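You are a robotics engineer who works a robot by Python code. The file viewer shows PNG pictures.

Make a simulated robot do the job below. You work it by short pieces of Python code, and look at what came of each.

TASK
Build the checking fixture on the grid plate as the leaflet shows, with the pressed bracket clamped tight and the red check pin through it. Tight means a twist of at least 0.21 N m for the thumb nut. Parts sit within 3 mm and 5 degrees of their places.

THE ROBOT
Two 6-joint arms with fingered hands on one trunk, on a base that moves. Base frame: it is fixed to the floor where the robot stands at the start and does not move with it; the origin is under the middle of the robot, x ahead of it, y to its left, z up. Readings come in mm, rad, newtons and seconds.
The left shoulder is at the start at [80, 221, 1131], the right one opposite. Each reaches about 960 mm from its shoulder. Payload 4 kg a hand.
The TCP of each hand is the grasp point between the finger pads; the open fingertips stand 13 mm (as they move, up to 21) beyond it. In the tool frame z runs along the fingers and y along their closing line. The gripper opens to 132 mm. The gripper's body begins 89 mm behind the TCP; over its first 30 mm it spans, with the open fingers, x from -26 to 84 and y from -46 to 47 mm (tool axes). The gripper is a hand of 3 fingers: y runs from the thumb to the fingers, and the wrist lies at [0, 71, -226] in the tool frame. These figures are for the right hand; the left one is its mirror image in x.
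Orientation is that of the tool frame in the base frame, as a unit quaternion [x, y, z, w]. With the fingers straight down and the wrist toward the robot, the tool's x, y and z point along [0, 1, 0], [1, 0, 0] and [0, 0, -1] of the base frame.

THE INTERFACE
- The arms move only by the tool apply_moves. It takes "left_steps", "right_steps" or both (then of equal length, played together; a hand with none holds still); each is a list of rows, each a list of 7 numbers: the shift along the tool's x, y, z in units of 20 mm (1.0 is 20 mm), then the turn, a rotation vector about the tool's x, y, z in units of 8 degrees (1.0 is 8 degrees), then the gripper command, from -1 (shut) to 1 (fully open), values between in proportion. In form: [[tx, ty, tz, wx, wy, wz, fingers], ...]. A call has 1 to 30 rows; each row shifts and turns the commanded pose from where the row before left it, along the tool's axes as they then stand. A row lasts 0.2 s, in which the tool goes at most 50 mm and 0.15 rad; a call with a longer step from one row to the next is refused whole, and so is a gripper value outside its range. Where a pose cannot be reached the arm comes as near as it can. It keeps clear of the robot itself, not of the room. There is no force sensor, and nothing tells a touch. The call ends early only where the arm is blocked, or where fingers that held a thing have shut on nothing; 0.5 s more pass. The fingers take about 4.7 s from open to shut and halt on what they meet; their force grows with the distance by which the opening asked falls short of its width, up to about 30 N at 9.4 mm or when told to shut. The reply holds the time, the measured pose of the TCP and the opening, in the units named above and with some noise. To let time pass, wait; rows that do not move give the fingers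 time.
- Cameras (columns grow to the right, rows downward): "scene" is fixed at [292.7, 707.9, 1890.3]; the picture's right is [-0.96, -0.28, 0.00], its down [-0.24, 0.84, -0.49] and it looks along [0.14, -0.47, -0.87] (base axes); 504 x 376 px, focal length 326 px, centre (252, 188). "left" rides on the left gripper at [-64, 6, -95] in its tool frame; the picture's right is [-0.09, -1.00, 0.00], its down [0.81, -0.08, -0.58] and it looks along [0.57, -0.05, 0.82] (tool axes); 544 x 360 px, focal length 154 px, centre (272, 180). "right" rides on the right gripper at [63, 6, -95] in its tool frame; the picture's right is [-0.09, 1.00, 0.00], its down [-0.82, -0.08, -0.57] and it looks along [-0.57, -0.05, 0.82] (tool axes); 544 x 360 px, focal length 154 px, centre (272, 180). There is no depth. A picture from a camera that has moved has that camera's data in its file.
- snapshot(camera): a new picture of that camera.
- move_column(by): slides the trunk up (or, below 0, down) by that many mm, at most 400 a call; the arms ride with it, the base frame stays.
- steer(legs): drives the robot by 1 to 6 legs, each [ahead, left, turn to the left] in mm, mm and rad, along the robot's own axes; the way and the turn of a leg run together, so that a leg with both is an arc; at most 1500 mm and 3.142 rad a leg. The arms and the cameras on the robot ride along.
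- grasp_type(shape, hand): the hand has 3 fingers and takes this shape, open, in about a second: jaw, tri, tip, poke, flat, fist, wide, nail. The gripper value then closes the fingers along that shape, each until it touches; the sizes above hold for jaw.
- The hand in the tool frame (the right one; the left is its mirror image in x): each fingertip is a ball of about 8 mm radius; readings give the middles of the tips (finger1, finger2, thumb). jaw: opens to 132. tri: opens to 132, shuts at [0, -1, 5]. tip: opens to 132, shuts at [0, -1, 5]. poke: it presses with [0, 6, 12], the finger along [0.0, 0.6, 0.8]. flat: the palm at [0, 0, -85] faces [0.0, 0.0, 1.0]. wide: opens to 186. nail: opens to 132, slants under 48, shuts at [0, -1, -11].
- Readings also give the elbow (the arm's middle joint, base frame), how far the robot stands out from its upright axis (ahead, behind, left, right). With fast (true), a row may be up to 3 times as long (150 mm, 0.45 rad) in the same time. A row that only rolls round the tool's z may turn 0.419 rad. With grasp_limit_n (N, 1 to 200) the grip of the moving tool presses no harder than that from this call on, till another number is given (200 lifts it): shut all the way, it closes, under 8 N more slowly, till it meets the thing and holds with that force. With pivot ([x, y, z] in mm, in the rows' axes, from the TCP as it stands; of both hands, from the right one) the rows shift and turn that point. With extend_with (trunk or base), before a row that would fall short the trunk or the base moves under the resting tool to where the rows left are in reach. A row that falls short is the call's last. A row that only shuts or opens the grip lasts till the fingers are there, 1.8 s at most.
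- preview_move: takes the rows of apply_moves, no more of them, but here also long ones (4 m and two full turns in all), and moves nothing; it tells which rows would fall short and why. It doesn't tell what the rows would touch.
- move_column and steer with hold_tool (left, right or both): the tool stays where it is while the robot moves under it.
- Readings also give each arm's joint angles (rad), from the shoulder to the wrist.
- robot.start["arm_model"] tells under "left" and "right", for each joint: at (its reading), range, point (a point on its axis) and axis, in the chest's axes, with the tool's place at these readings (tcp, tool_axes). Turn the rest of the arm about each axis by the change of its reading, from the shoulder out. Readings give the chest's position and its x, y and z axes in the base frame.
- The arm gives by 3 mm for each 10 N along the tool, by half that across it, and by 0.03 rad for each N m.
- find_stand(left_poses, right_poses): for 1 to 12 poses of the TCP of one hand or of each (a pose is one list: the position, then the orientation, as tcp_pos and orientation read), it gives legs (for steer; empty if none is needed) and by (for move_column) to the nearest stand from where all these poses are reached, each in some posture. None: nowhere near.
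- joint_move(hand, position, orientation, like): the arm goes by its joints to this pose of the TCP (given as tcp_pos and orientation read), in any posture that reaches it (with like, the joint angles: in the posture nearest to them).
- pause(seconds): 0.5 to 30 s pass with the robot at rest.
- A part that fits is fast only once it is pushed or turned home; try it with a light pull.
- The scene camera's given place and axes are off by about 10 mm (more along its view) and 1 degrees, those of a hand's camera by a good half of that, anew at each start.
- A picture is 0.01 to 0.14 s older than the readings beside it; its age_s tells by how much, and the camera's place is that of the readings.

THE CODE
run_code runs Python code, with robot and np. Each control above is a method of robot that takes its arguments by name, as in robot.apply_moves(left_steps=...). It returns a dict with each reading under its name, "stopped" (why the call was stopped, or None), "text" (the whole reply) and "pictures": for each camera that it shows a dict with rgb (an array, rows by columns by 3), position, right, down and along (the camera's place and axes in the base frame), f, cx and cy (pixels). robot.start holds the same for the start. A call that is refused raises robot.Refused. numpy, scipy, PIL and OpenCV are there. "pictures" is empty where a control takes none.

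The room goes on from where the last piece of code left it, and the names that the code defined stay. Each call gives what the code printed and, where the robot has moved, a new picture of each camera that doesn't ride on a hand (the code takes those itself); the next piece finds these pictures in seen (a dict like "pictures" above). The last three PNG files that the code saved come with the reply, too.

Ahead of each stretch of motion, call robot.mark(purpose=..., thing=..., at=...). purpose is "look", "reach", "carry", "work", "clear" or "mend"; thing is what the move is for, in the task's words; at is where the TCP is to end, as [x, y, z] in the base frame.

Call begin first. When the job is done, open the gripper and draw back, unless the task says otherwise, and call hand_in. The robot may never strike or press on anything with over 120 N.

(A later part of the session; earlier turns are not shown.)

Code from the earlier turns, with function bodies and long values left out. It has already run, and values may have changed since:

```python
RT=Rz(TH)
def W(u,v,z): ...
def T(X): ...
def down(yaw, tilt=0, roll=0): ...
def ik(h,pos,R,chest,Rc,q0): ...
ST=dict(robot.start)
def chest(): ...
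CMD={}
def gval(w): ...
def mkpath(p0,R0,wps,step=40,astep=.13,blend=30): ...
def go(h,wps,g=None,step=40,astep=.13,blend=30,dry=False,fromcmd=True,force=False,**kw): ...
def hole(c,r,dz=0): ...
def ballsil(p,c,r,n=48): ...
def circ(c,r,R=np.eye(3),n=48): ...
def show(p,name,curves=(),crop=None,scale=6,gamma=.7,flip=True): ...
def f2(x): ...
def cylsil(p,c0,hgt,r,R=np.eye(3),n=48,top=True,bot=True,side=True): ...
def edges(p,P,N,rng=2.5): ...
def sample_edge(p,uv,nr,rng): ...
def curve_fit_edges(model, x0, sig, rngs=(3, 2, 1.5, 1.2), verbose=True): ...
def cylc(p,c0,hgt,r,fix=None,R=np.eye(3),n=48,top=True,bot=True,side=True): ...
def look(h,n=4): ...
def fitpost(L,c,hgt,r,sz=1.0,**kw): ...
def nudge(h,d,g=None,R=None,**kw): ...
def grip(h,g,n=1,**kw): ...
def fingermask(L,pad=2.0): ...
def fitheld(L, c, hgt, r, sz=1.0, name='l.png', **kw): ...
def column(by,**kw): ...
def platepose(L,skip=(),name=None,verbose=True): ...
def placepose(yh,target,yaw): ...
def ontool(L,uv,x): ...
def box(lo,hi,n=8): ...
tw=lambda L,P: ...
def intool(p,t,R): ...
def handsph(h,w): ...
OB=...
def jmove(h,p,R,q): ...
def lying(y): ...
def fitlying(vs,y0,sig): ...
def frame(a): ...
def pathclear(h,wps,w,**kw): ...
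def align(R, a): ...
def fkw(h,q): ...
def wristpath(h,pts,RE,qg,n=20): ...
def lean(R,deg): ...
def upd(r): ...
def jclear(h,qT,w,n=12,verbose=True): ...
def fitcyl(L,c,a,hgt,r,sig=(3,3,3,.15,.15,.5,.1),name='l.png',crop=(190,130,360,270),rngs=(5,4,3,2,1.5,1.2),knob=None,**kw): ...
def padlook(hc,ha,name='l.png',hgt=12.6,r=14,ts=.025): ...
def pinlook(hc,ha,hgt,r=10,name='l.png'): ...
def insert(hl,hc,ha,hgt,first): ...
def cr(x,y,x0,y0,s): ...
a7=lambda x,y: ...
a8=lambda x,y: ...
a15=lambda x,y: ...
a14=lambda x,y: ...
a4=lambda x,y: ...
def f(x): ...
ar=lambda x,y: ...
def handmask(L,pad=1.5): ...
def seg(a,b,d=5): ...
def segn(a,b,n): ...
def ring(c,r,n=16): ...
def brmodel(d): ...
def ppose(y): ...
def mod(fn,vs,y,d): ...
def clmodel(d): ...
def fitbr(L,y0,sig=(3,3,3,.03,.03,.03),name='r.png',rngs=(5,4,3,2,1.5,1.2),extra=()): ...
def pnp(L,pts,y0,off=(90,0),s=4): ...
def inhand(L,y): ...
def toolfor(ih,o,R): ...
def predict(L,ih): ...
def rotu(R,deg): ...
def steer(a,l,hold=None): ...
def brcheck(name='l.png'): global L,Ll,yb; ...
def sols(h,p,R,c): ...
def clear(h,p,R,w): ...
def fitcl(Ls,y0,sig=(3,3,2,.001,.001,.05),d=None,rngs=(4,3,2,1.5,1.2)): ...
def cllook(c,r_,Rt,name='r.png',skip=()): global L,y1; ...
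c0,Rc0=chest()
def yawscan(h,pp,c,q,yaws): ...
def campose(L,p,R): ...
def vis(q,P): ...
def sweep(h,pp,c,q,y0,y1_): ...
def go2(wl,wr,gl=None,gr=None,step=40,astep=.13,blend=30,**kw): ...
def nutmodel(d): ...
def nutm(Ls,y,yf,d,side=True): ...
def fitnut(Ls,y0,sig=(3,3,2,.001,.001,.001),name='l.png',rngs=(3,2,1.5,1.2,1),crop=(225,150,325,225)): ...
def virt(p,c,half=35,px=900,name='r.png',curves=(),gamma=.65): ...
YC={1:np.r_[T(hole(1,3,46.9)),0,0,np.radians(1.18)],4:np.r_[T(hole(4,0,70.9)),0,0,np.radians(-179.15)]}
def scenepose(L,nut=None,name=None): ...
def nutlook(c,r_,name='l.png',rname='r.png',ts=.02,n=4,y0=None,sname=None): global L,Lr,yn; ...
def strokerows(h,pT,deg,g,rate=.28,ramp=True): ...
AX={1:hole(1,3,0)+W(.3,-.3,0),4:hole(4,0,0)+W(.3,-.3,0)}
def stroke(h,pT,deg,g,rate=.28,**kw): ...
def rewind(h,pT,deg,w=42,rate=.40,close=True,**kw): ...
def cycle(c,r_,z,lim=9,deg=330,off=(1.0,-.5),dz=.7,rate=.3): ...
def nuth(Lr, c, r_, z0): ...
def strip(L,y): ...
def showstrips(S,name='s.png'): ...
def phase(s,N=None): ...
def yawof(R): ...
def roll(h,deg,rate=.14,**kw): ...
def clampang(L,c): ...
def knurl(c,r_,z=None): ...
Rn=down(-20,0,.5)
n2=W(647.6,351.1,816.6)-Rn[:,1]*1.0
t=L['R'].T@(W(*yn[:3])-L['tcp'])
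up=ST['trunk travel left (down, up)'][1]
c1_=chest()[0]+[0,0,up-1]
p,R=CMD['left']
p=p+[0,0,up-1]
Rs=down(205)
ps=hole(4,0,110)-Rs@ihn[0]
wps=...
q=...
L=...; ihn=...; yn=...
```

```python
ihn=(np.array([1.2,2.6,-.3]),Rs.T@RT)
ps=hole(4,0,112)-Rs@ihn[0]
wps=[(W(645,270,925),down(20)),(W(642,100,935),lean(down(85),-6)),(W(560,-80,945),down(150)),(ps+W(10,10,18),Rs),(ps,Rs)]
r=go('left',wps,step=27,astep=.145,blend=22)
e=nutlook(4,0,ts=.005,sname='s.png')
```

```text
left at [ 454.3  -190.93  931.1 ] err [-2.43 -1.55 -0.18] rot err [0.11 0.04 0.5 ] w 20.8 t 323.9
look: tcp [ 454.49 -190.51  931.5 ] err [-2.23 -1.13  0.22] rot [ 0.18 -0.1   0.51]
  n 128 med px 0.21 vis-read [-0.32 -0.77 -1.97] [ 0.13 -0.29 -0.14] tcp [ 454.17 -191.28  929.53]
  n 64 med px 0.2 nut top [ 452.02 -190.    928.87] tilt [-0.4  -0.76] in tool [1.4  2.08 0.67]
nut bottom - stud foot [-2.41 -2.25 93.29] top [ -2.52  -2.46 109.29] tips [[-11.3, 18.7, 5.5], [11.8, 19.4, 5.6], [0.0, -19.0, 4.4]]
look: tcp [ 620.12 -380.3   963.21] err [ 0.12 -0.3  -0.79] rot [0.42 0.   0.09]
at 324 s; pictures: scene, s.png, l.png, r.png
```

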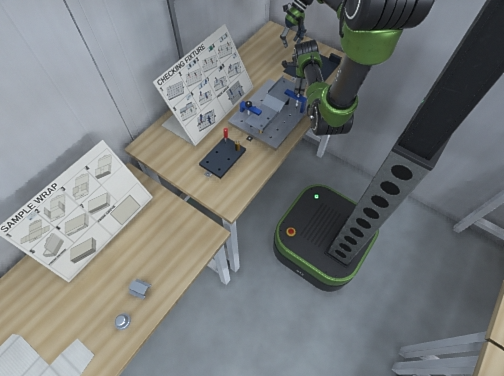

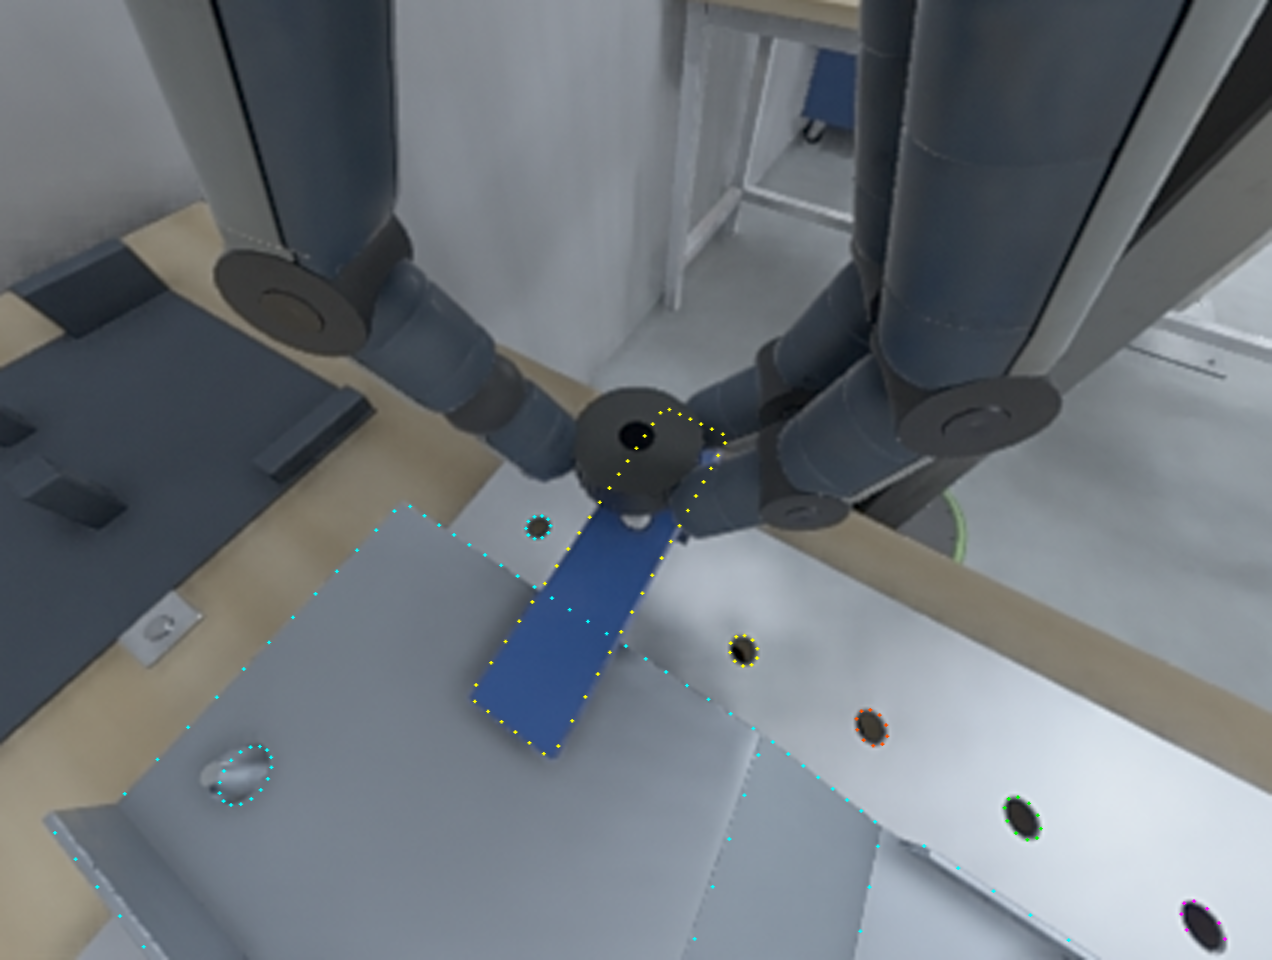

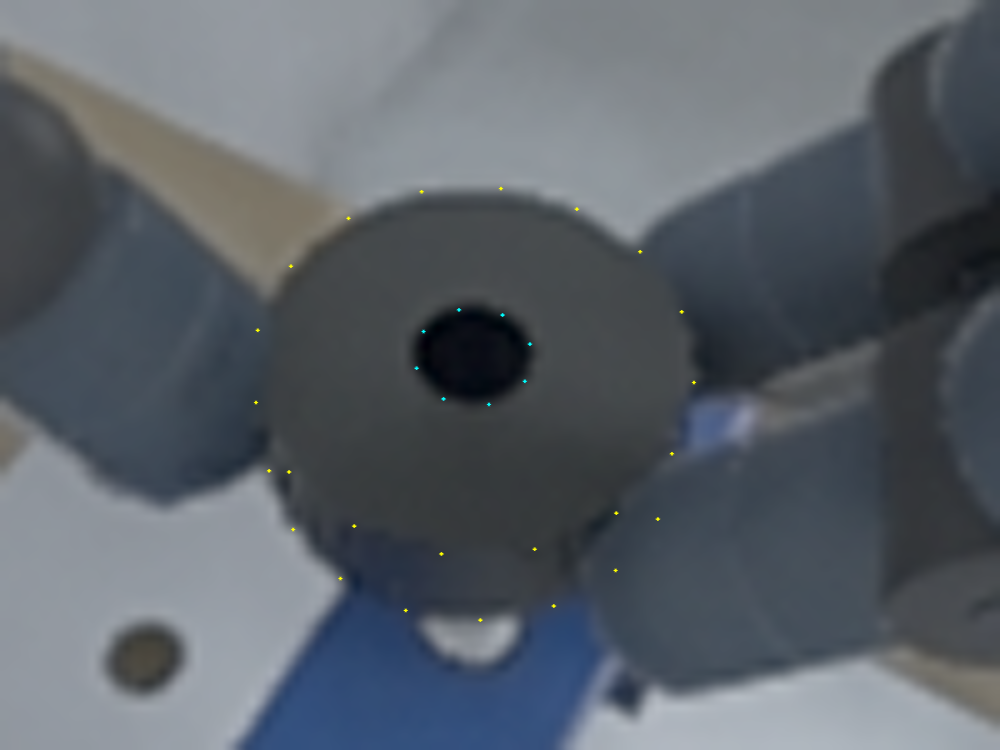

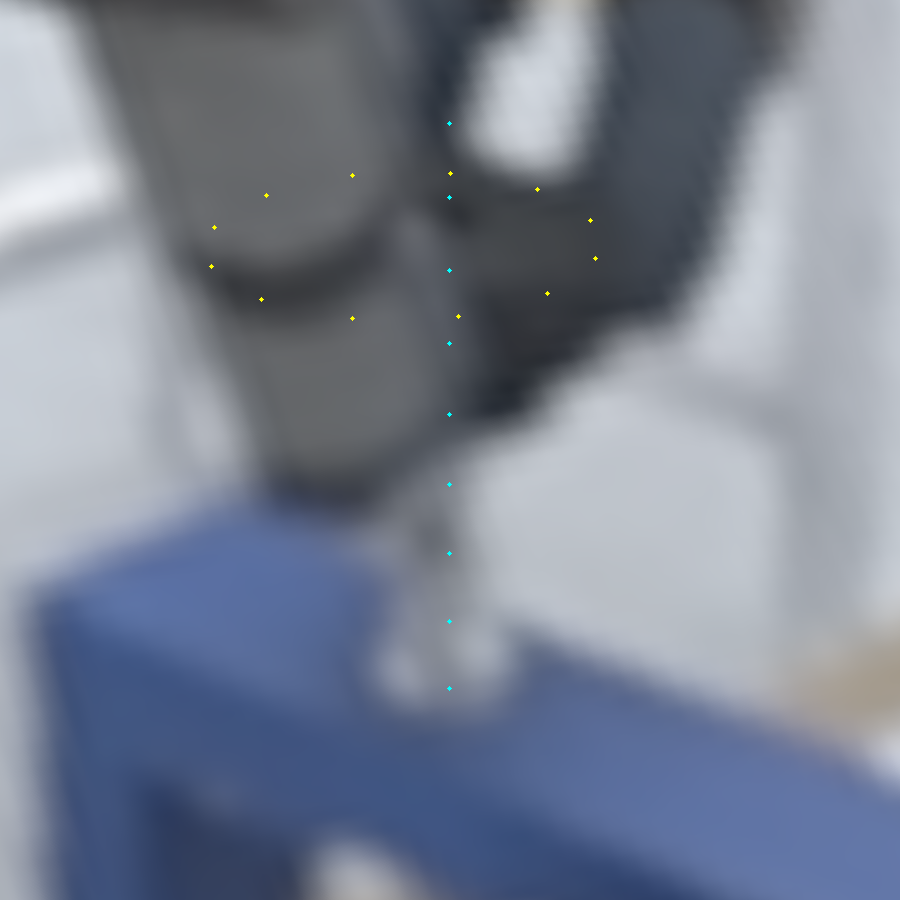

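```python
ihn=inhand(L,yn)
r=nudge('left',W(1.3,1.6,-.8));e=nutlook(4,0,ts=.003)
```

```text
left at [ 456.25 -190.44  929.8 ] err [-1.78 -2.66 -0.68] rot err [0.11 0.04 0.5 ] w 20.8 t 325.0
look: tcp [ 456.77 -189.87  931.04] err [-1.25 -2.09  0.56] rot [ 0.13 -0.09  0.51]
  n 125 med px 0.28 vis-read [ 0.23 -0.43 -1.78] [ 0.05 -0.14 -0.13] tcp [ 457.   -190.3   929.26]
  n 67 med px 0.21 nut top [ 454.7  -189.14  928.37] tilt [-0.5  -0.63] in tool [1.59 2.04 0.89]
nut bottom - stud foot [ 0.29 -1.43 92.79] top [  0.15  -1.61 108.79] tips [[-11.3, 18.7, 5.5], [11.8, 19.4, 5.6], [0.0, -19.0, 4.4]]
look: tcp [ 619.89 -380.25  963.22] err [-0.11 -0.25 -0.78] rot [0.44 0.01 0.09]
at 325 s; pictures: scene, l.png, r.png
```

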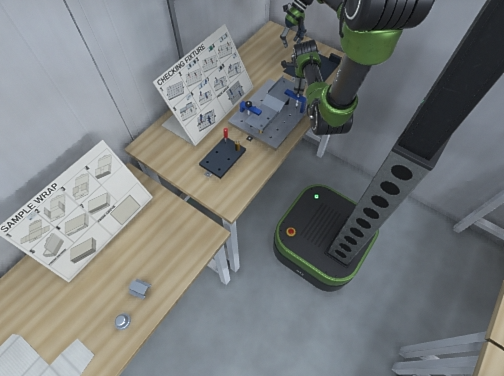

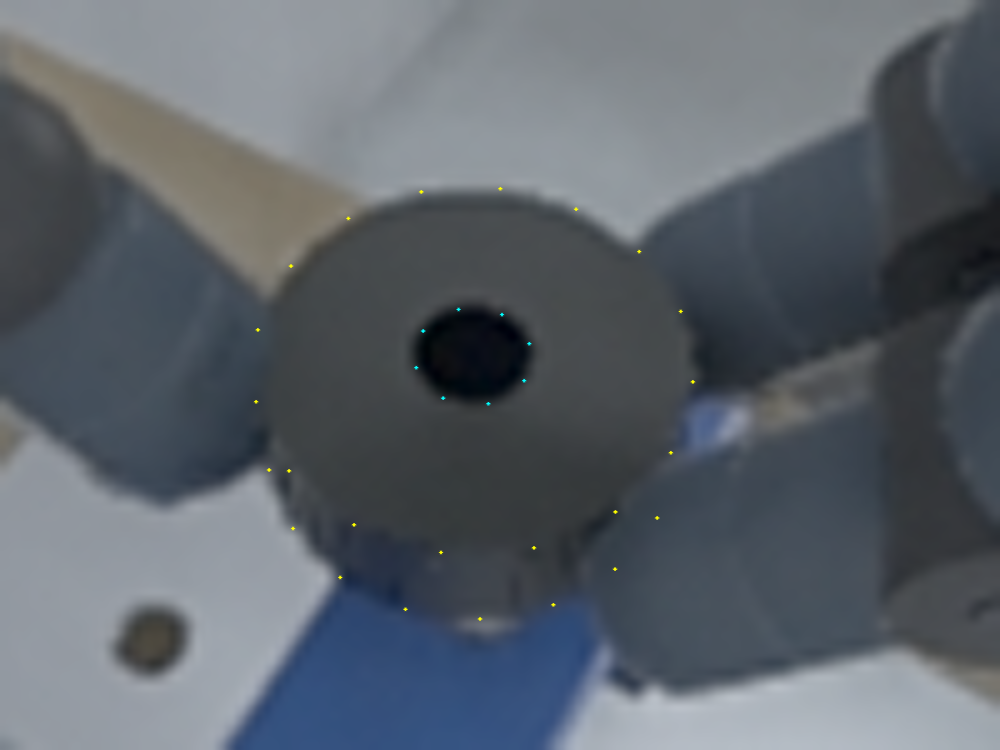

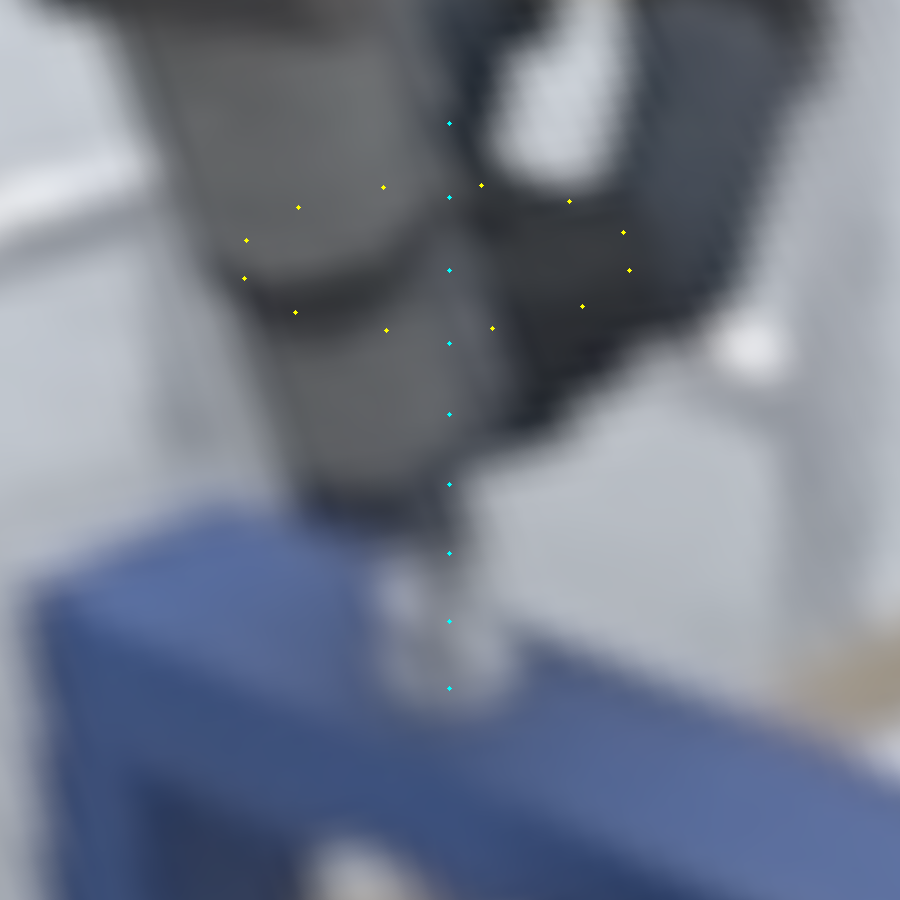

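```python
r=nudge('left',W(0,1.4,-2));e=nutlook(4,0,ts=.003,rname=None)
if np.hypot(e[0]-.2,e[1]-.1)<1.0:
    r=nudge('left',W((.2-e[0])*.7,(.1-e[1])*.7,-5),step=1.7);e=nutlook(4,0,ts=.003)
```

```text
left at [ 457.65 -186.1   928.  ] err [-0.38  0.28 -0.48] rot err [0.11 0.04 0.39] w 20.8 t 325.6
look: tcp [ 456.55 -185.89  927.71] err [-1.47  0.49 -0.77] rot [ 0.13 -0.02  0.36]
  n 133 med px 0.27 vis-read [ 0.8  -1.35 -1.88] [ 0.13 -0.29 -0.17] tcp [ 457.35 -187.23  925.83]
  n 66 med px 0.25 nut top [ 455.05 -186.08  924.96] tilt [-0.44 -0.8 ] in tool [1.59 2.02 0.88]
nut bottom - stud foot [ 0.63  1.68 89.38] top [  0.51   1.46 105.38] tips [[-11.3, 18.7, 5.5], [11.8, 19.4, 5.6], [0.0, -19.0, 4.4]]
at 326 s; pictures: scene, l.png
```

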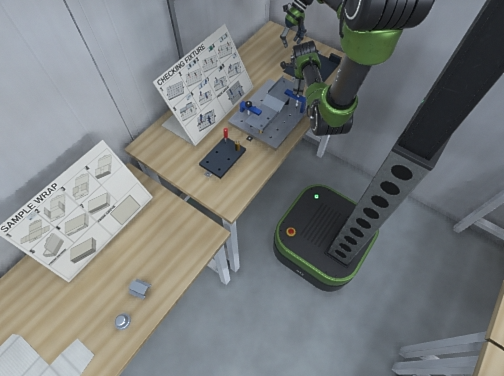

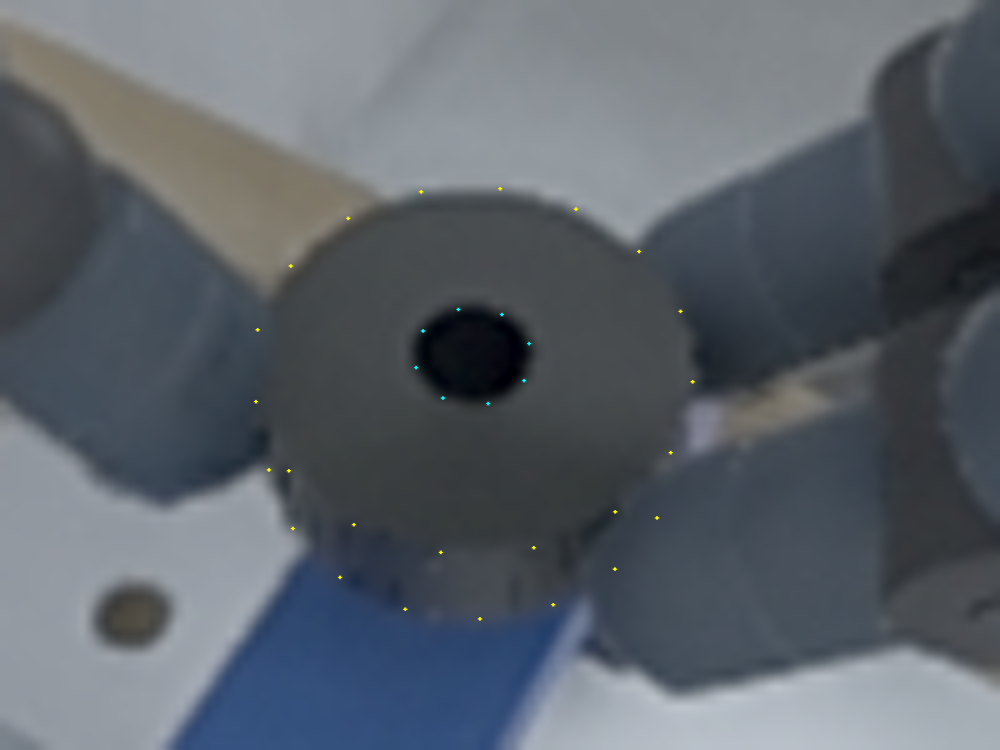

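```python
r=nudge('left',W(-.4,-1.5,0));e=nutlook(4,0,ts=.003,rname=None)
if np.hypot(e[0]-.2,e[1]-.1)<1.1:
    r=nudge('left',W((.2-e[0])*.6,(.1-e[1])*.6,-4.5),step=1.5);e=nutlook(4,0,ts=.003)
```

```text
left at [ 458.43 -189.11  928.1 ] err [ 0.8  -1.23 -0.38] rot err [0.11 0.04 0.5 ] w 20.8 t 326.1
look: tcp [ 459.51 -189.21  928.39] err [ 1.89 -1.33 -0.09] rot [ 0.13 -0.03  0.47]
  n 123 med px 0.28 vis-read [-0.37  0.14 -1.18] [-0.08  0.01 -0.19] tcp [ 459.14 -189.07  927.22]
  n 64 med px 0.2 nut top [ 456.88 -187.89  926.4 ] tilt [-0.39 -0.5 ] in tool [1.52 2.03 0.83]
nut bottom - stud foot [ 2.45 -0.22 90.82] top [  2.34  -0.36 106.81] tips [[-11.3, 18.7, 5.5], [11.8, 19.4, 5.6], [0.0, -19.0, 4.4]]
at 326 s; pictures: scene, l.png
```

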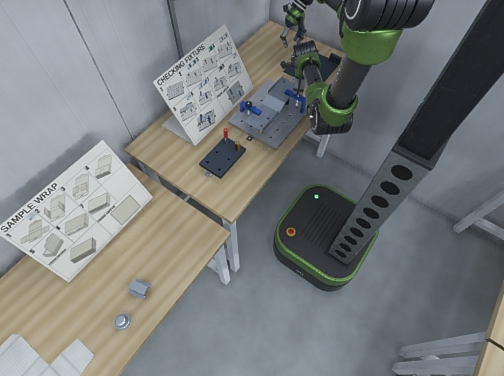

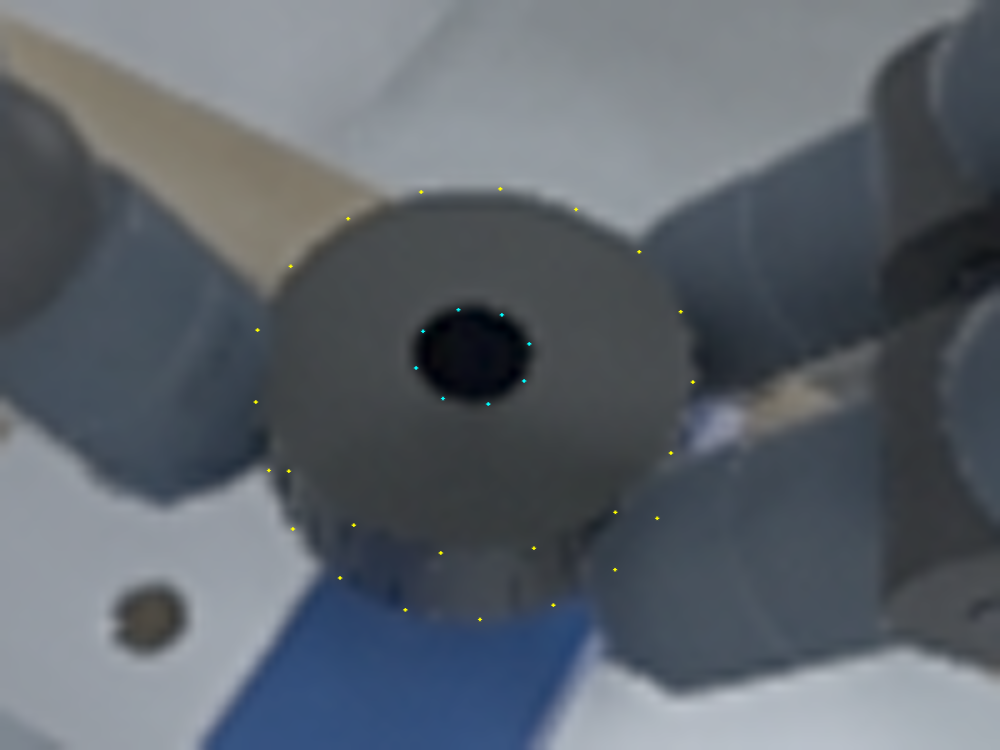

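```python
p,R=CMD['left']
r=go('left',[(p+W(-1.5,.4,-.3),R),(p+W(-1.5,.4,-4.5),R)],step=1.5,blend=0);e=nutlook(4,0,ts=.02)
```

```text
left at [ 456.57 -188.41  923.6 ] err [ 0.45 -0.92 -0.38] rot err [0.11 0.04 0.39] w 19.9 t 327.4
look: tcp [ 456.49 -187.99  923.63] err [ 0.36 -0.51 -0.35] rot [ 0.14 -0.09  0.39]
  n 123 med px 0.28 vis-read [ 0.28 -0.76 -1.27] [-0.1   0.03 -0.21] tcp [ 456.77 -188.75  922.36]
  n 64 med px 0.15 nut top [ 455.19 -186.82  922.72] tilt [-0.42 -0.83] in tool [ 0.6   2.42 -0.35]
nut bottom - stud foot [ 0.77  0.94 87.14] top [  0.65   0.71 103.14] tips [[-12.3, 19.0, 5.7], [11.8, 19.4, 5.6], [0.0, -19.0, 4.4]]
look: tcp [ 619.91 -380.26  963.31] err [-0.09 -0.26 -0.69] rot [0.43 0.   0.09]
at 327 s; pictures: scene, l.png, r.png
```

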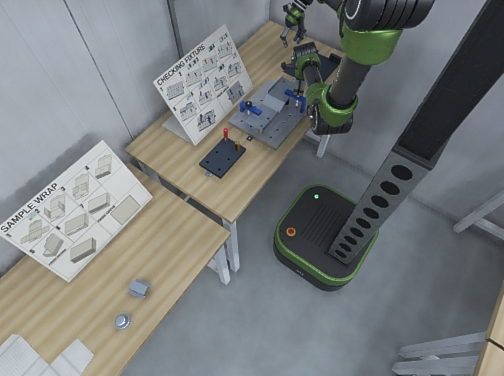

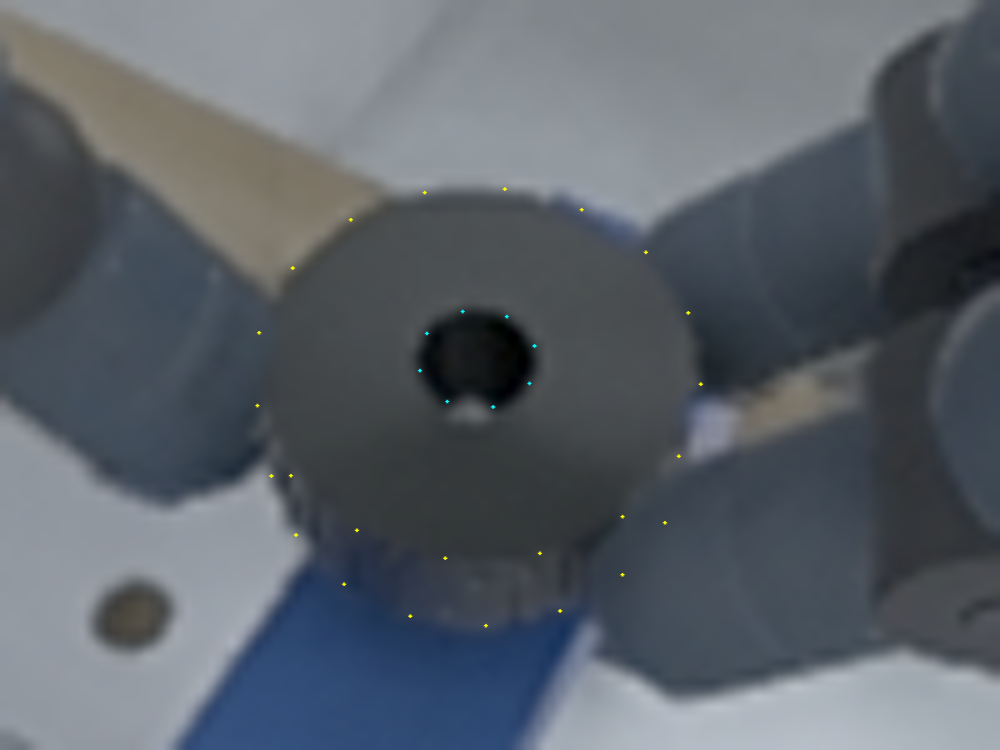

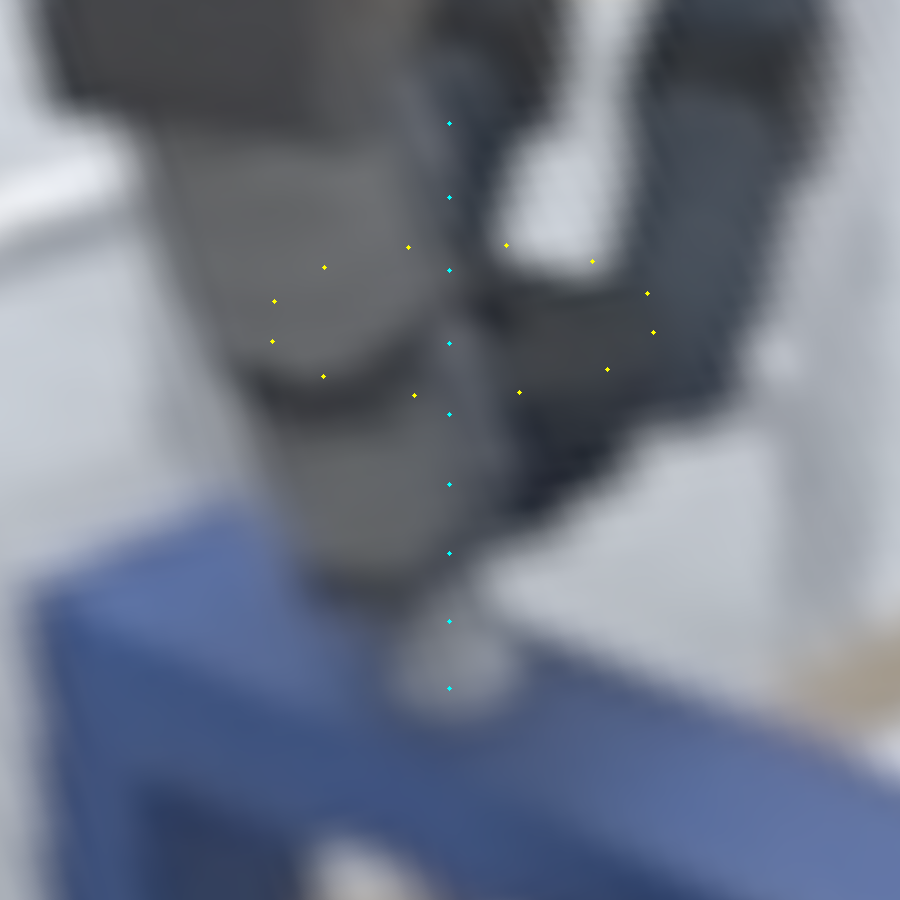

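```python
ihn=inhand(L,yn)
r=nudge('left',W(-.3,-.2,-11),step=2.2);e=nutlook(4,0,ts=.005)
p,R=CMD['left'];print(T(p),T(AX[4]))
rows,end=strokerows('left',np.r_[AX[4][:2],p[2]-.5],330,-1,rate=.25);print(robot.preview_move(left_steps=rows)['text'])
```

```text
left at [ 455.64 -190.23  913.3 ] err [-0.18 -2.55  0.32] rot err [0.21 0.09 0.5 ] w 19.4 t 328.8
look: tcp [ 456.34 -188.84  913.06] err [ 0.52 -1.16  0.08] rot [ 0.11 -0.08  0.38]
  n 120 med px 0.21 vis-read [ 0.15 -0.65 -0.99] [-0.15 -0.08 -0.25] tcp [ 456.5  -189.49  912.07]
  n 59 med px 0.21 nut top [ 454.67 -187.83  912.11] tilt [-0.45 -0.93] in tool [ 0.93  2.29 -0.04]
nut bottom - stud foot [ 0.26 -0.04 76.54] top [ 0.13 -0.3  92.53] tips [[-12.3, 19.0, 5.7], [11.8, 19.4, 5.6], [-0.1, -19.0, 5.1]]
look: tcp [ 619.92 -380.35  963.12] err [-0.08 -0.35 -0.88] rot [0.43 0.01 0.09]
[ 455.83 -187.68  912.98] [ 454.84 -187.83  819.58]
every row is in reach
left fingertips at the last pose, as now bent (base frame): [[362.0, -311.0, 906.0], [341.0, -325.0, 907.0], [374.0, -349.0, 907.0]]
at 329 s; pictures: scene, l.png, r.png
```

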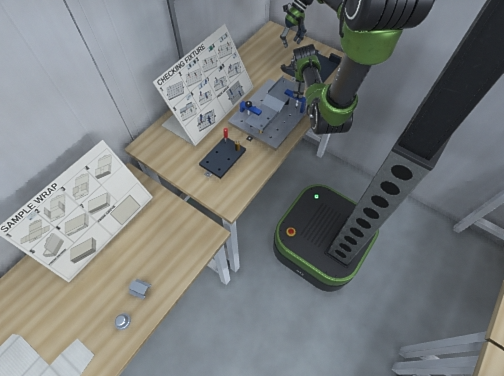

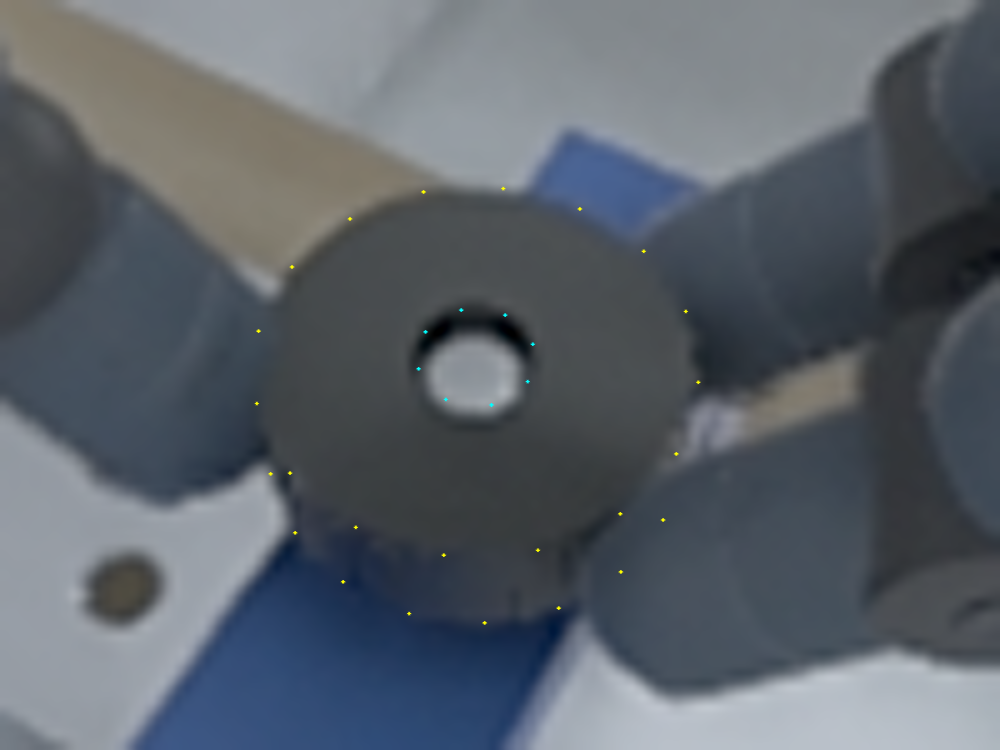

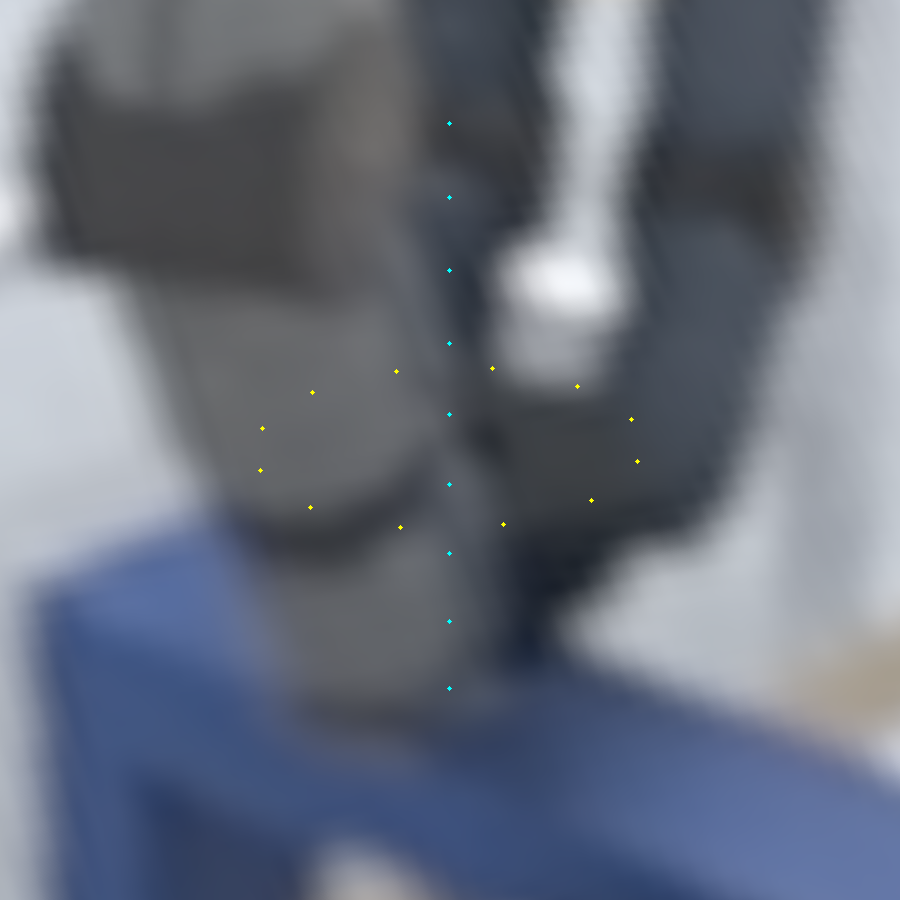

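```python
pT=np.r_[AX[4][:2],911.4]+W(0,.6,0);AX[4]=AX[4]+W(-.3,.8,0)
robot.mark(purpose='work',thing='second thumb nut',at=list(pT))
r=stroke('left',pT,330,-1,rate=.25)
ihn=(np.array([.3,1.3,-.3]),CMD['left'][1].T@RT)
e=nutlook(4,0,ts=.003,y0=np.r_[T(hole(4,0,91.3)),0,0,0],sname='s.png');print(nuth(Lr,4,0,91));yy=clampang(L,4)
```

```text
stroke 330 err [ 0.72 -2.18 -0.6 ] rot [0.09 0.07 0.38] w 22.3 [[-11.5, 17.8, 4.9], [11.7, 19.2, 5.1], [-0.7, -18.3, 3.8]] t 334.1 chest [  80.55  -46.45 1585.8 ]
look: tcp [ 456.38 -187.53  910.39] err [ 1.54 -0.3  -1.01] rot [ 0.1  -0.02  0.37]
  n 90 med px 0.21 vis-read [-0.45 -1.03 -0.56] [ 0.13  0.09 -0.09] tcp [ 455.93 -188.56  909.83]
  n 49 med px 0.23 nut top [ 454.08 -187.42  910.7 ] tilt [-0.08 -0.05] in tool [ 0.11  2.17 -0.87]
nut bottom - stud foot [-0.44  0.13 75.12] top [-0.46  0.12 91.12] tips [[-11.5, 17.8, 4.9], [11.7, 19.2, 5.1], [-0.7, -18.3, 3.8]]
look: tcp [ 620.2  -380.25  963.42] err [ 0.2  -0.25 -0.58] rot [0.43 0.01 0.08]
90.17
  n 21 med px 0.1 clamp [ 455.26 -187.75  890.61] [   0.     -0.   -178.64] in tool [-0.21  1.   19.22]
at 334 s; pictures: scene, s.png, l.png, r.png
```

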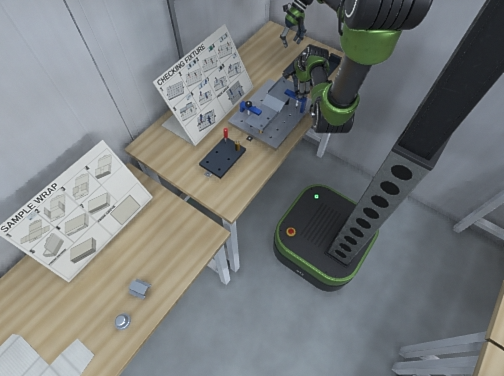

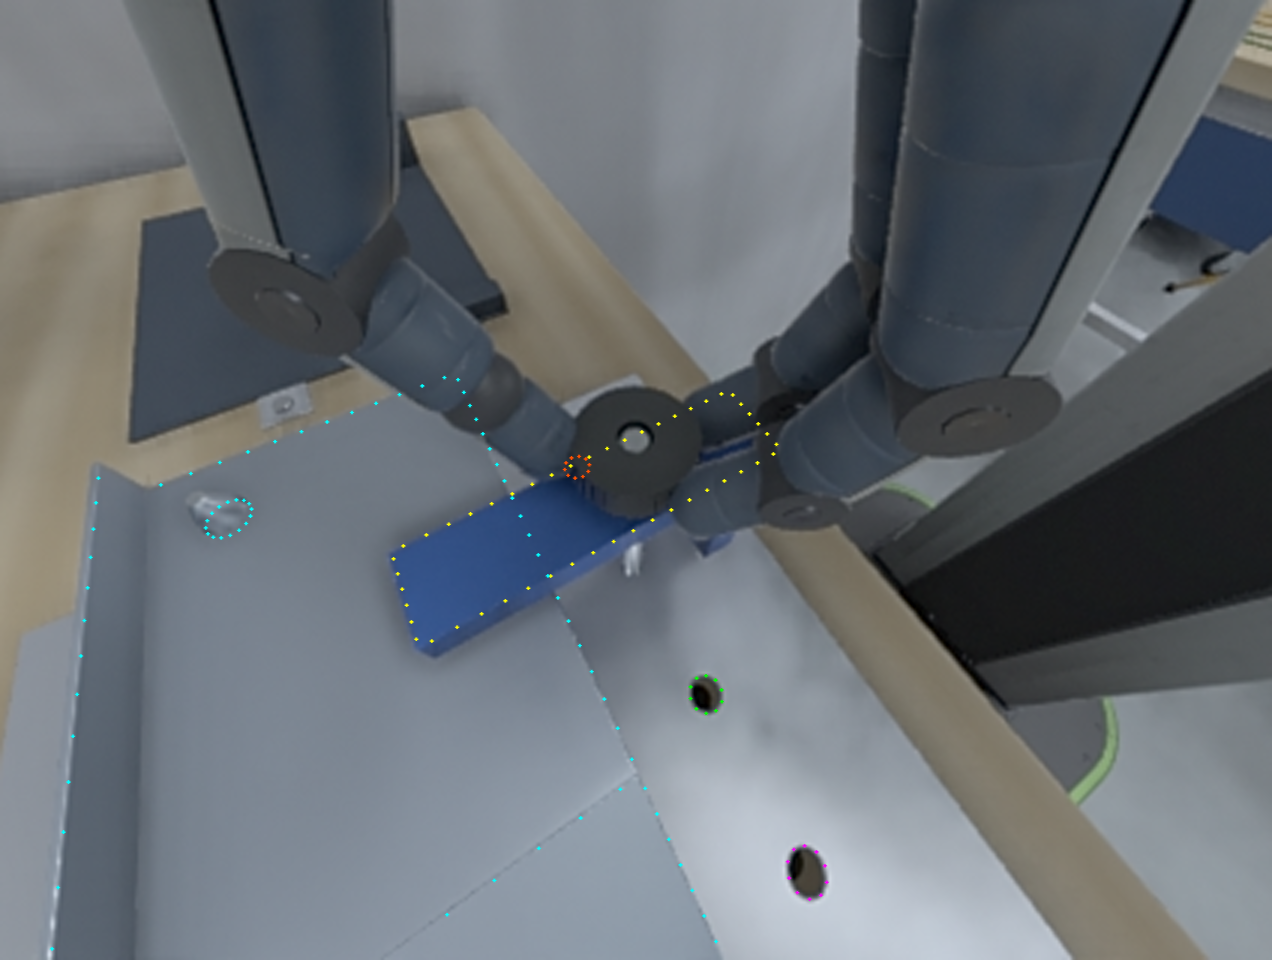

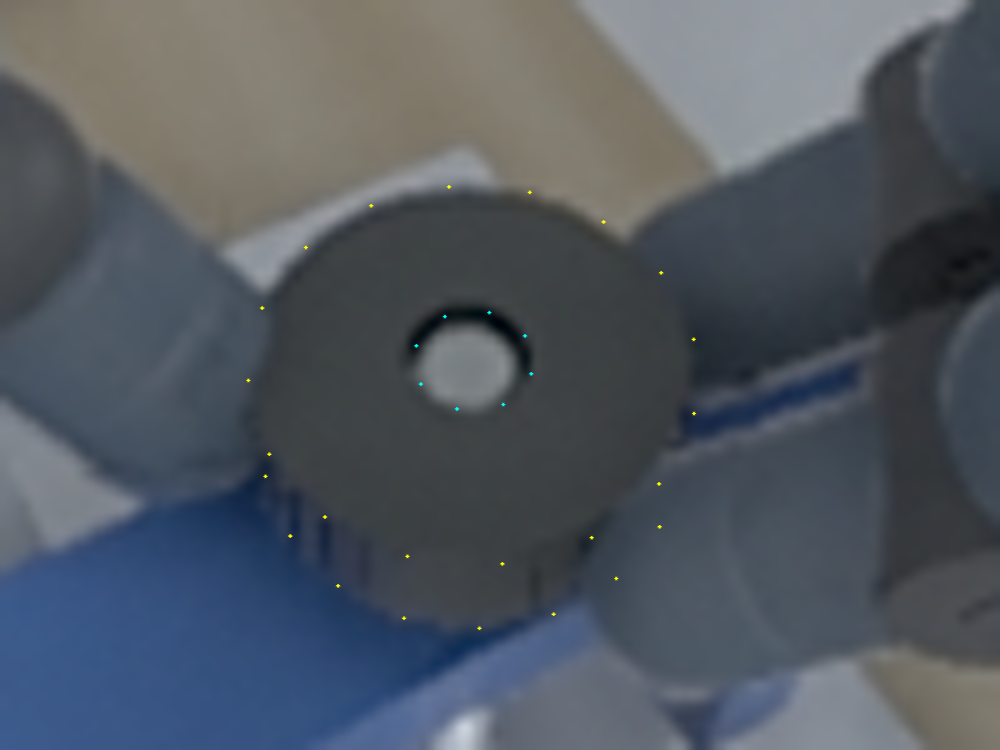

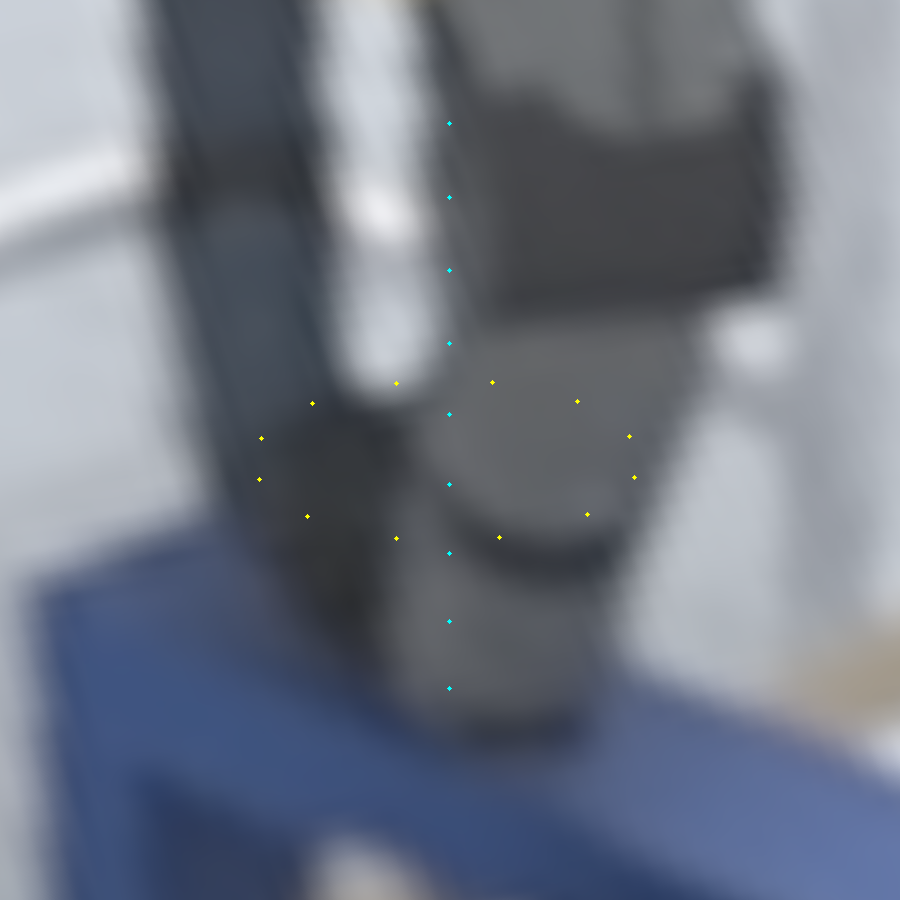

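```python
ztop=91.1
for i in range(3):
    pT=np.r_[AX[4][:2],819.58+ztop+.7]
    r=rewind('left',pT,330,grasp_limit_n=9)
    assert 19<ST['left_width']<27
    r=stroke('left',pT-[0,0,.7],330,-1,rate=.3)
    ztop-=1.15
    e=nutlook(4,0,ts=.003,y0=np.r_[T(hole(4,0,ztop)),0,0,0],rname=None,name=f'n{i}.png');yy=clampang(L,4)
    if abs(e[2]+16-ztop)>1.3 or abs((np.degrees(yy[5])-180.58+180)%360-180)>2.5: print('check');break
```

```text
rewind err [ 0.46 -1.73  0.22] w 22.3 [[-12.7, 18.6, 4.9], [12.5, 19.4, 5.9], [0.4, -19.7, 4.2]] t 340.3
stroke 330 err [ 0.08 -0.7  -0.88] rot [ 0.14 -0.18  0.75] w 24.1 [[-12.1, 17.7, 3.6], [12.2, 18.3, 4.6], [0.4, -19.7, 4.2]] t 345.1 chest [  80.23  -46.46 1585.8 ]
look: tcp [ 456.32 -188.12  910.26] err [ 1.78 -1.09 -0.42] rot [ 0.05 -0.16  0.57]
  n 85 med px 0.19 vis-read [-0.72 -0.61 -1.56] [ 0.21  0.11 -0.25] tcp [ 455.61 -188.73  908.7 ]
  n 40 med px 0.13 nut top [ 454.49 -188.13  908.71] tilt [-0.   -0.03] in tool [ 0.14  1.26 -0.  ]
nut bottom - stud foot [-0.05 -0.59 73.12] top [-0.05 -0.6  89.12] tips [[-12.1, 17.7, 3.6], [12.2, 18.3, 4.6], [0.4, -19.7, 4.2]]
  n 21 med px 0.11 clamp [ 455.52 -187.79  890.48] [  -0.      0.   -178.59] in tool [-0.62  0.61 18.23]
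rewind err [ 0.28 -2.12 -0.63] w 21.6 [[-12.0, 19.0, 4.7], [12.2, 18.3, 4.6], [0.4, -19.7, 4.2]] t 351.4
stroke 330 err [ 0.87 -1.69 -1.73] rot [ 0.23 -0.11  0.75] w 20.9 [[-12.2, 18.3, 4.5], [12.2, 16.9, 4.5], [0.4, -19.7, 4.2]] t 356.3 chest [  79.84  -47.14 1585.8 ]
look: tcp [ 455.09 -188.73  908.57] err [ 0.55 -1.7  -0.96] rot [ 0.17 -0.12  0.76]
  n 82 med px 0.2 vis-read [-0.23 -0.05 -1.7 ] [ 0.09 -0.05 -0.23] tcp [ 454.86 -188.77  906.87]
  n 54 med px 0.2 nut top [ 454.4  -187.99  907.7 ] tilt [-0.02  0.02] in tool [-0.4   0.82 -0.82]
nut bottom - stud foot [-0.13 -0.46 72.12] top [-0.14 -0.46 88.12] tips [[-12.2, 18.3, 4.5], [12.2, 16.9, 4.5], [0.4, -19.7, 4.2]]
  n 21 med px 0.1 clamp [ 455.48 -187.75  890.57] [   0.      0.   -178.57] in tool [-1.11  0.   16.3 ]
rewind err [-0.75 -1.32 -0.78] w 20.6 [[-12.2, 18.3, 4.5], [12.2, 19.7, 5.3], [0.4, -19.7, 4.2]] t 362.2
stroke 330 err [ 0.86 -2.54 -0.68] rot [-0.07  0.09  0.89] w 20.6 [[-12.2, 18.3, 4.5], [12.1, 17.9, 6.0], [0.4, -19.7, 4.2]] t 367.0 chest [  79.66  -46.35 1585.8 ]
look: tcp [ 456.5  -187.95  907.03] err [ 1.96 -0.92 -1.35] rot [-0.06 -0.07  0.9 ]
  n 80 med px 0.2 vis-read [-0.43 -0.48 -0.7 ] [ 0.08 -0.03 -0.23] tcp [ 456.06 -188.43  906.33]
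  n 61 med px 0.2 nut top [ 454.4  -188.48  906.36] tilt [-0.04 -0.07] in tool [ 0.96  1.35 -0.03]
nut bottom - stud foot [-0.13 -0.93 70.77] top [-0.14 -0.95 86.77] tips [[-12.2, 18.3, 4.5], [12.1, 17.9, 6.0], [0.4, -19.7, 4.2]]
  n 21 med px 0.09 clamp [ 455.7  -188.17  890.66] [   0.      0.   -177.78] in tool [-0.    0.44 15.67]
at 367 s; pictures: scene, n0.png, n1.png, n2.png
```

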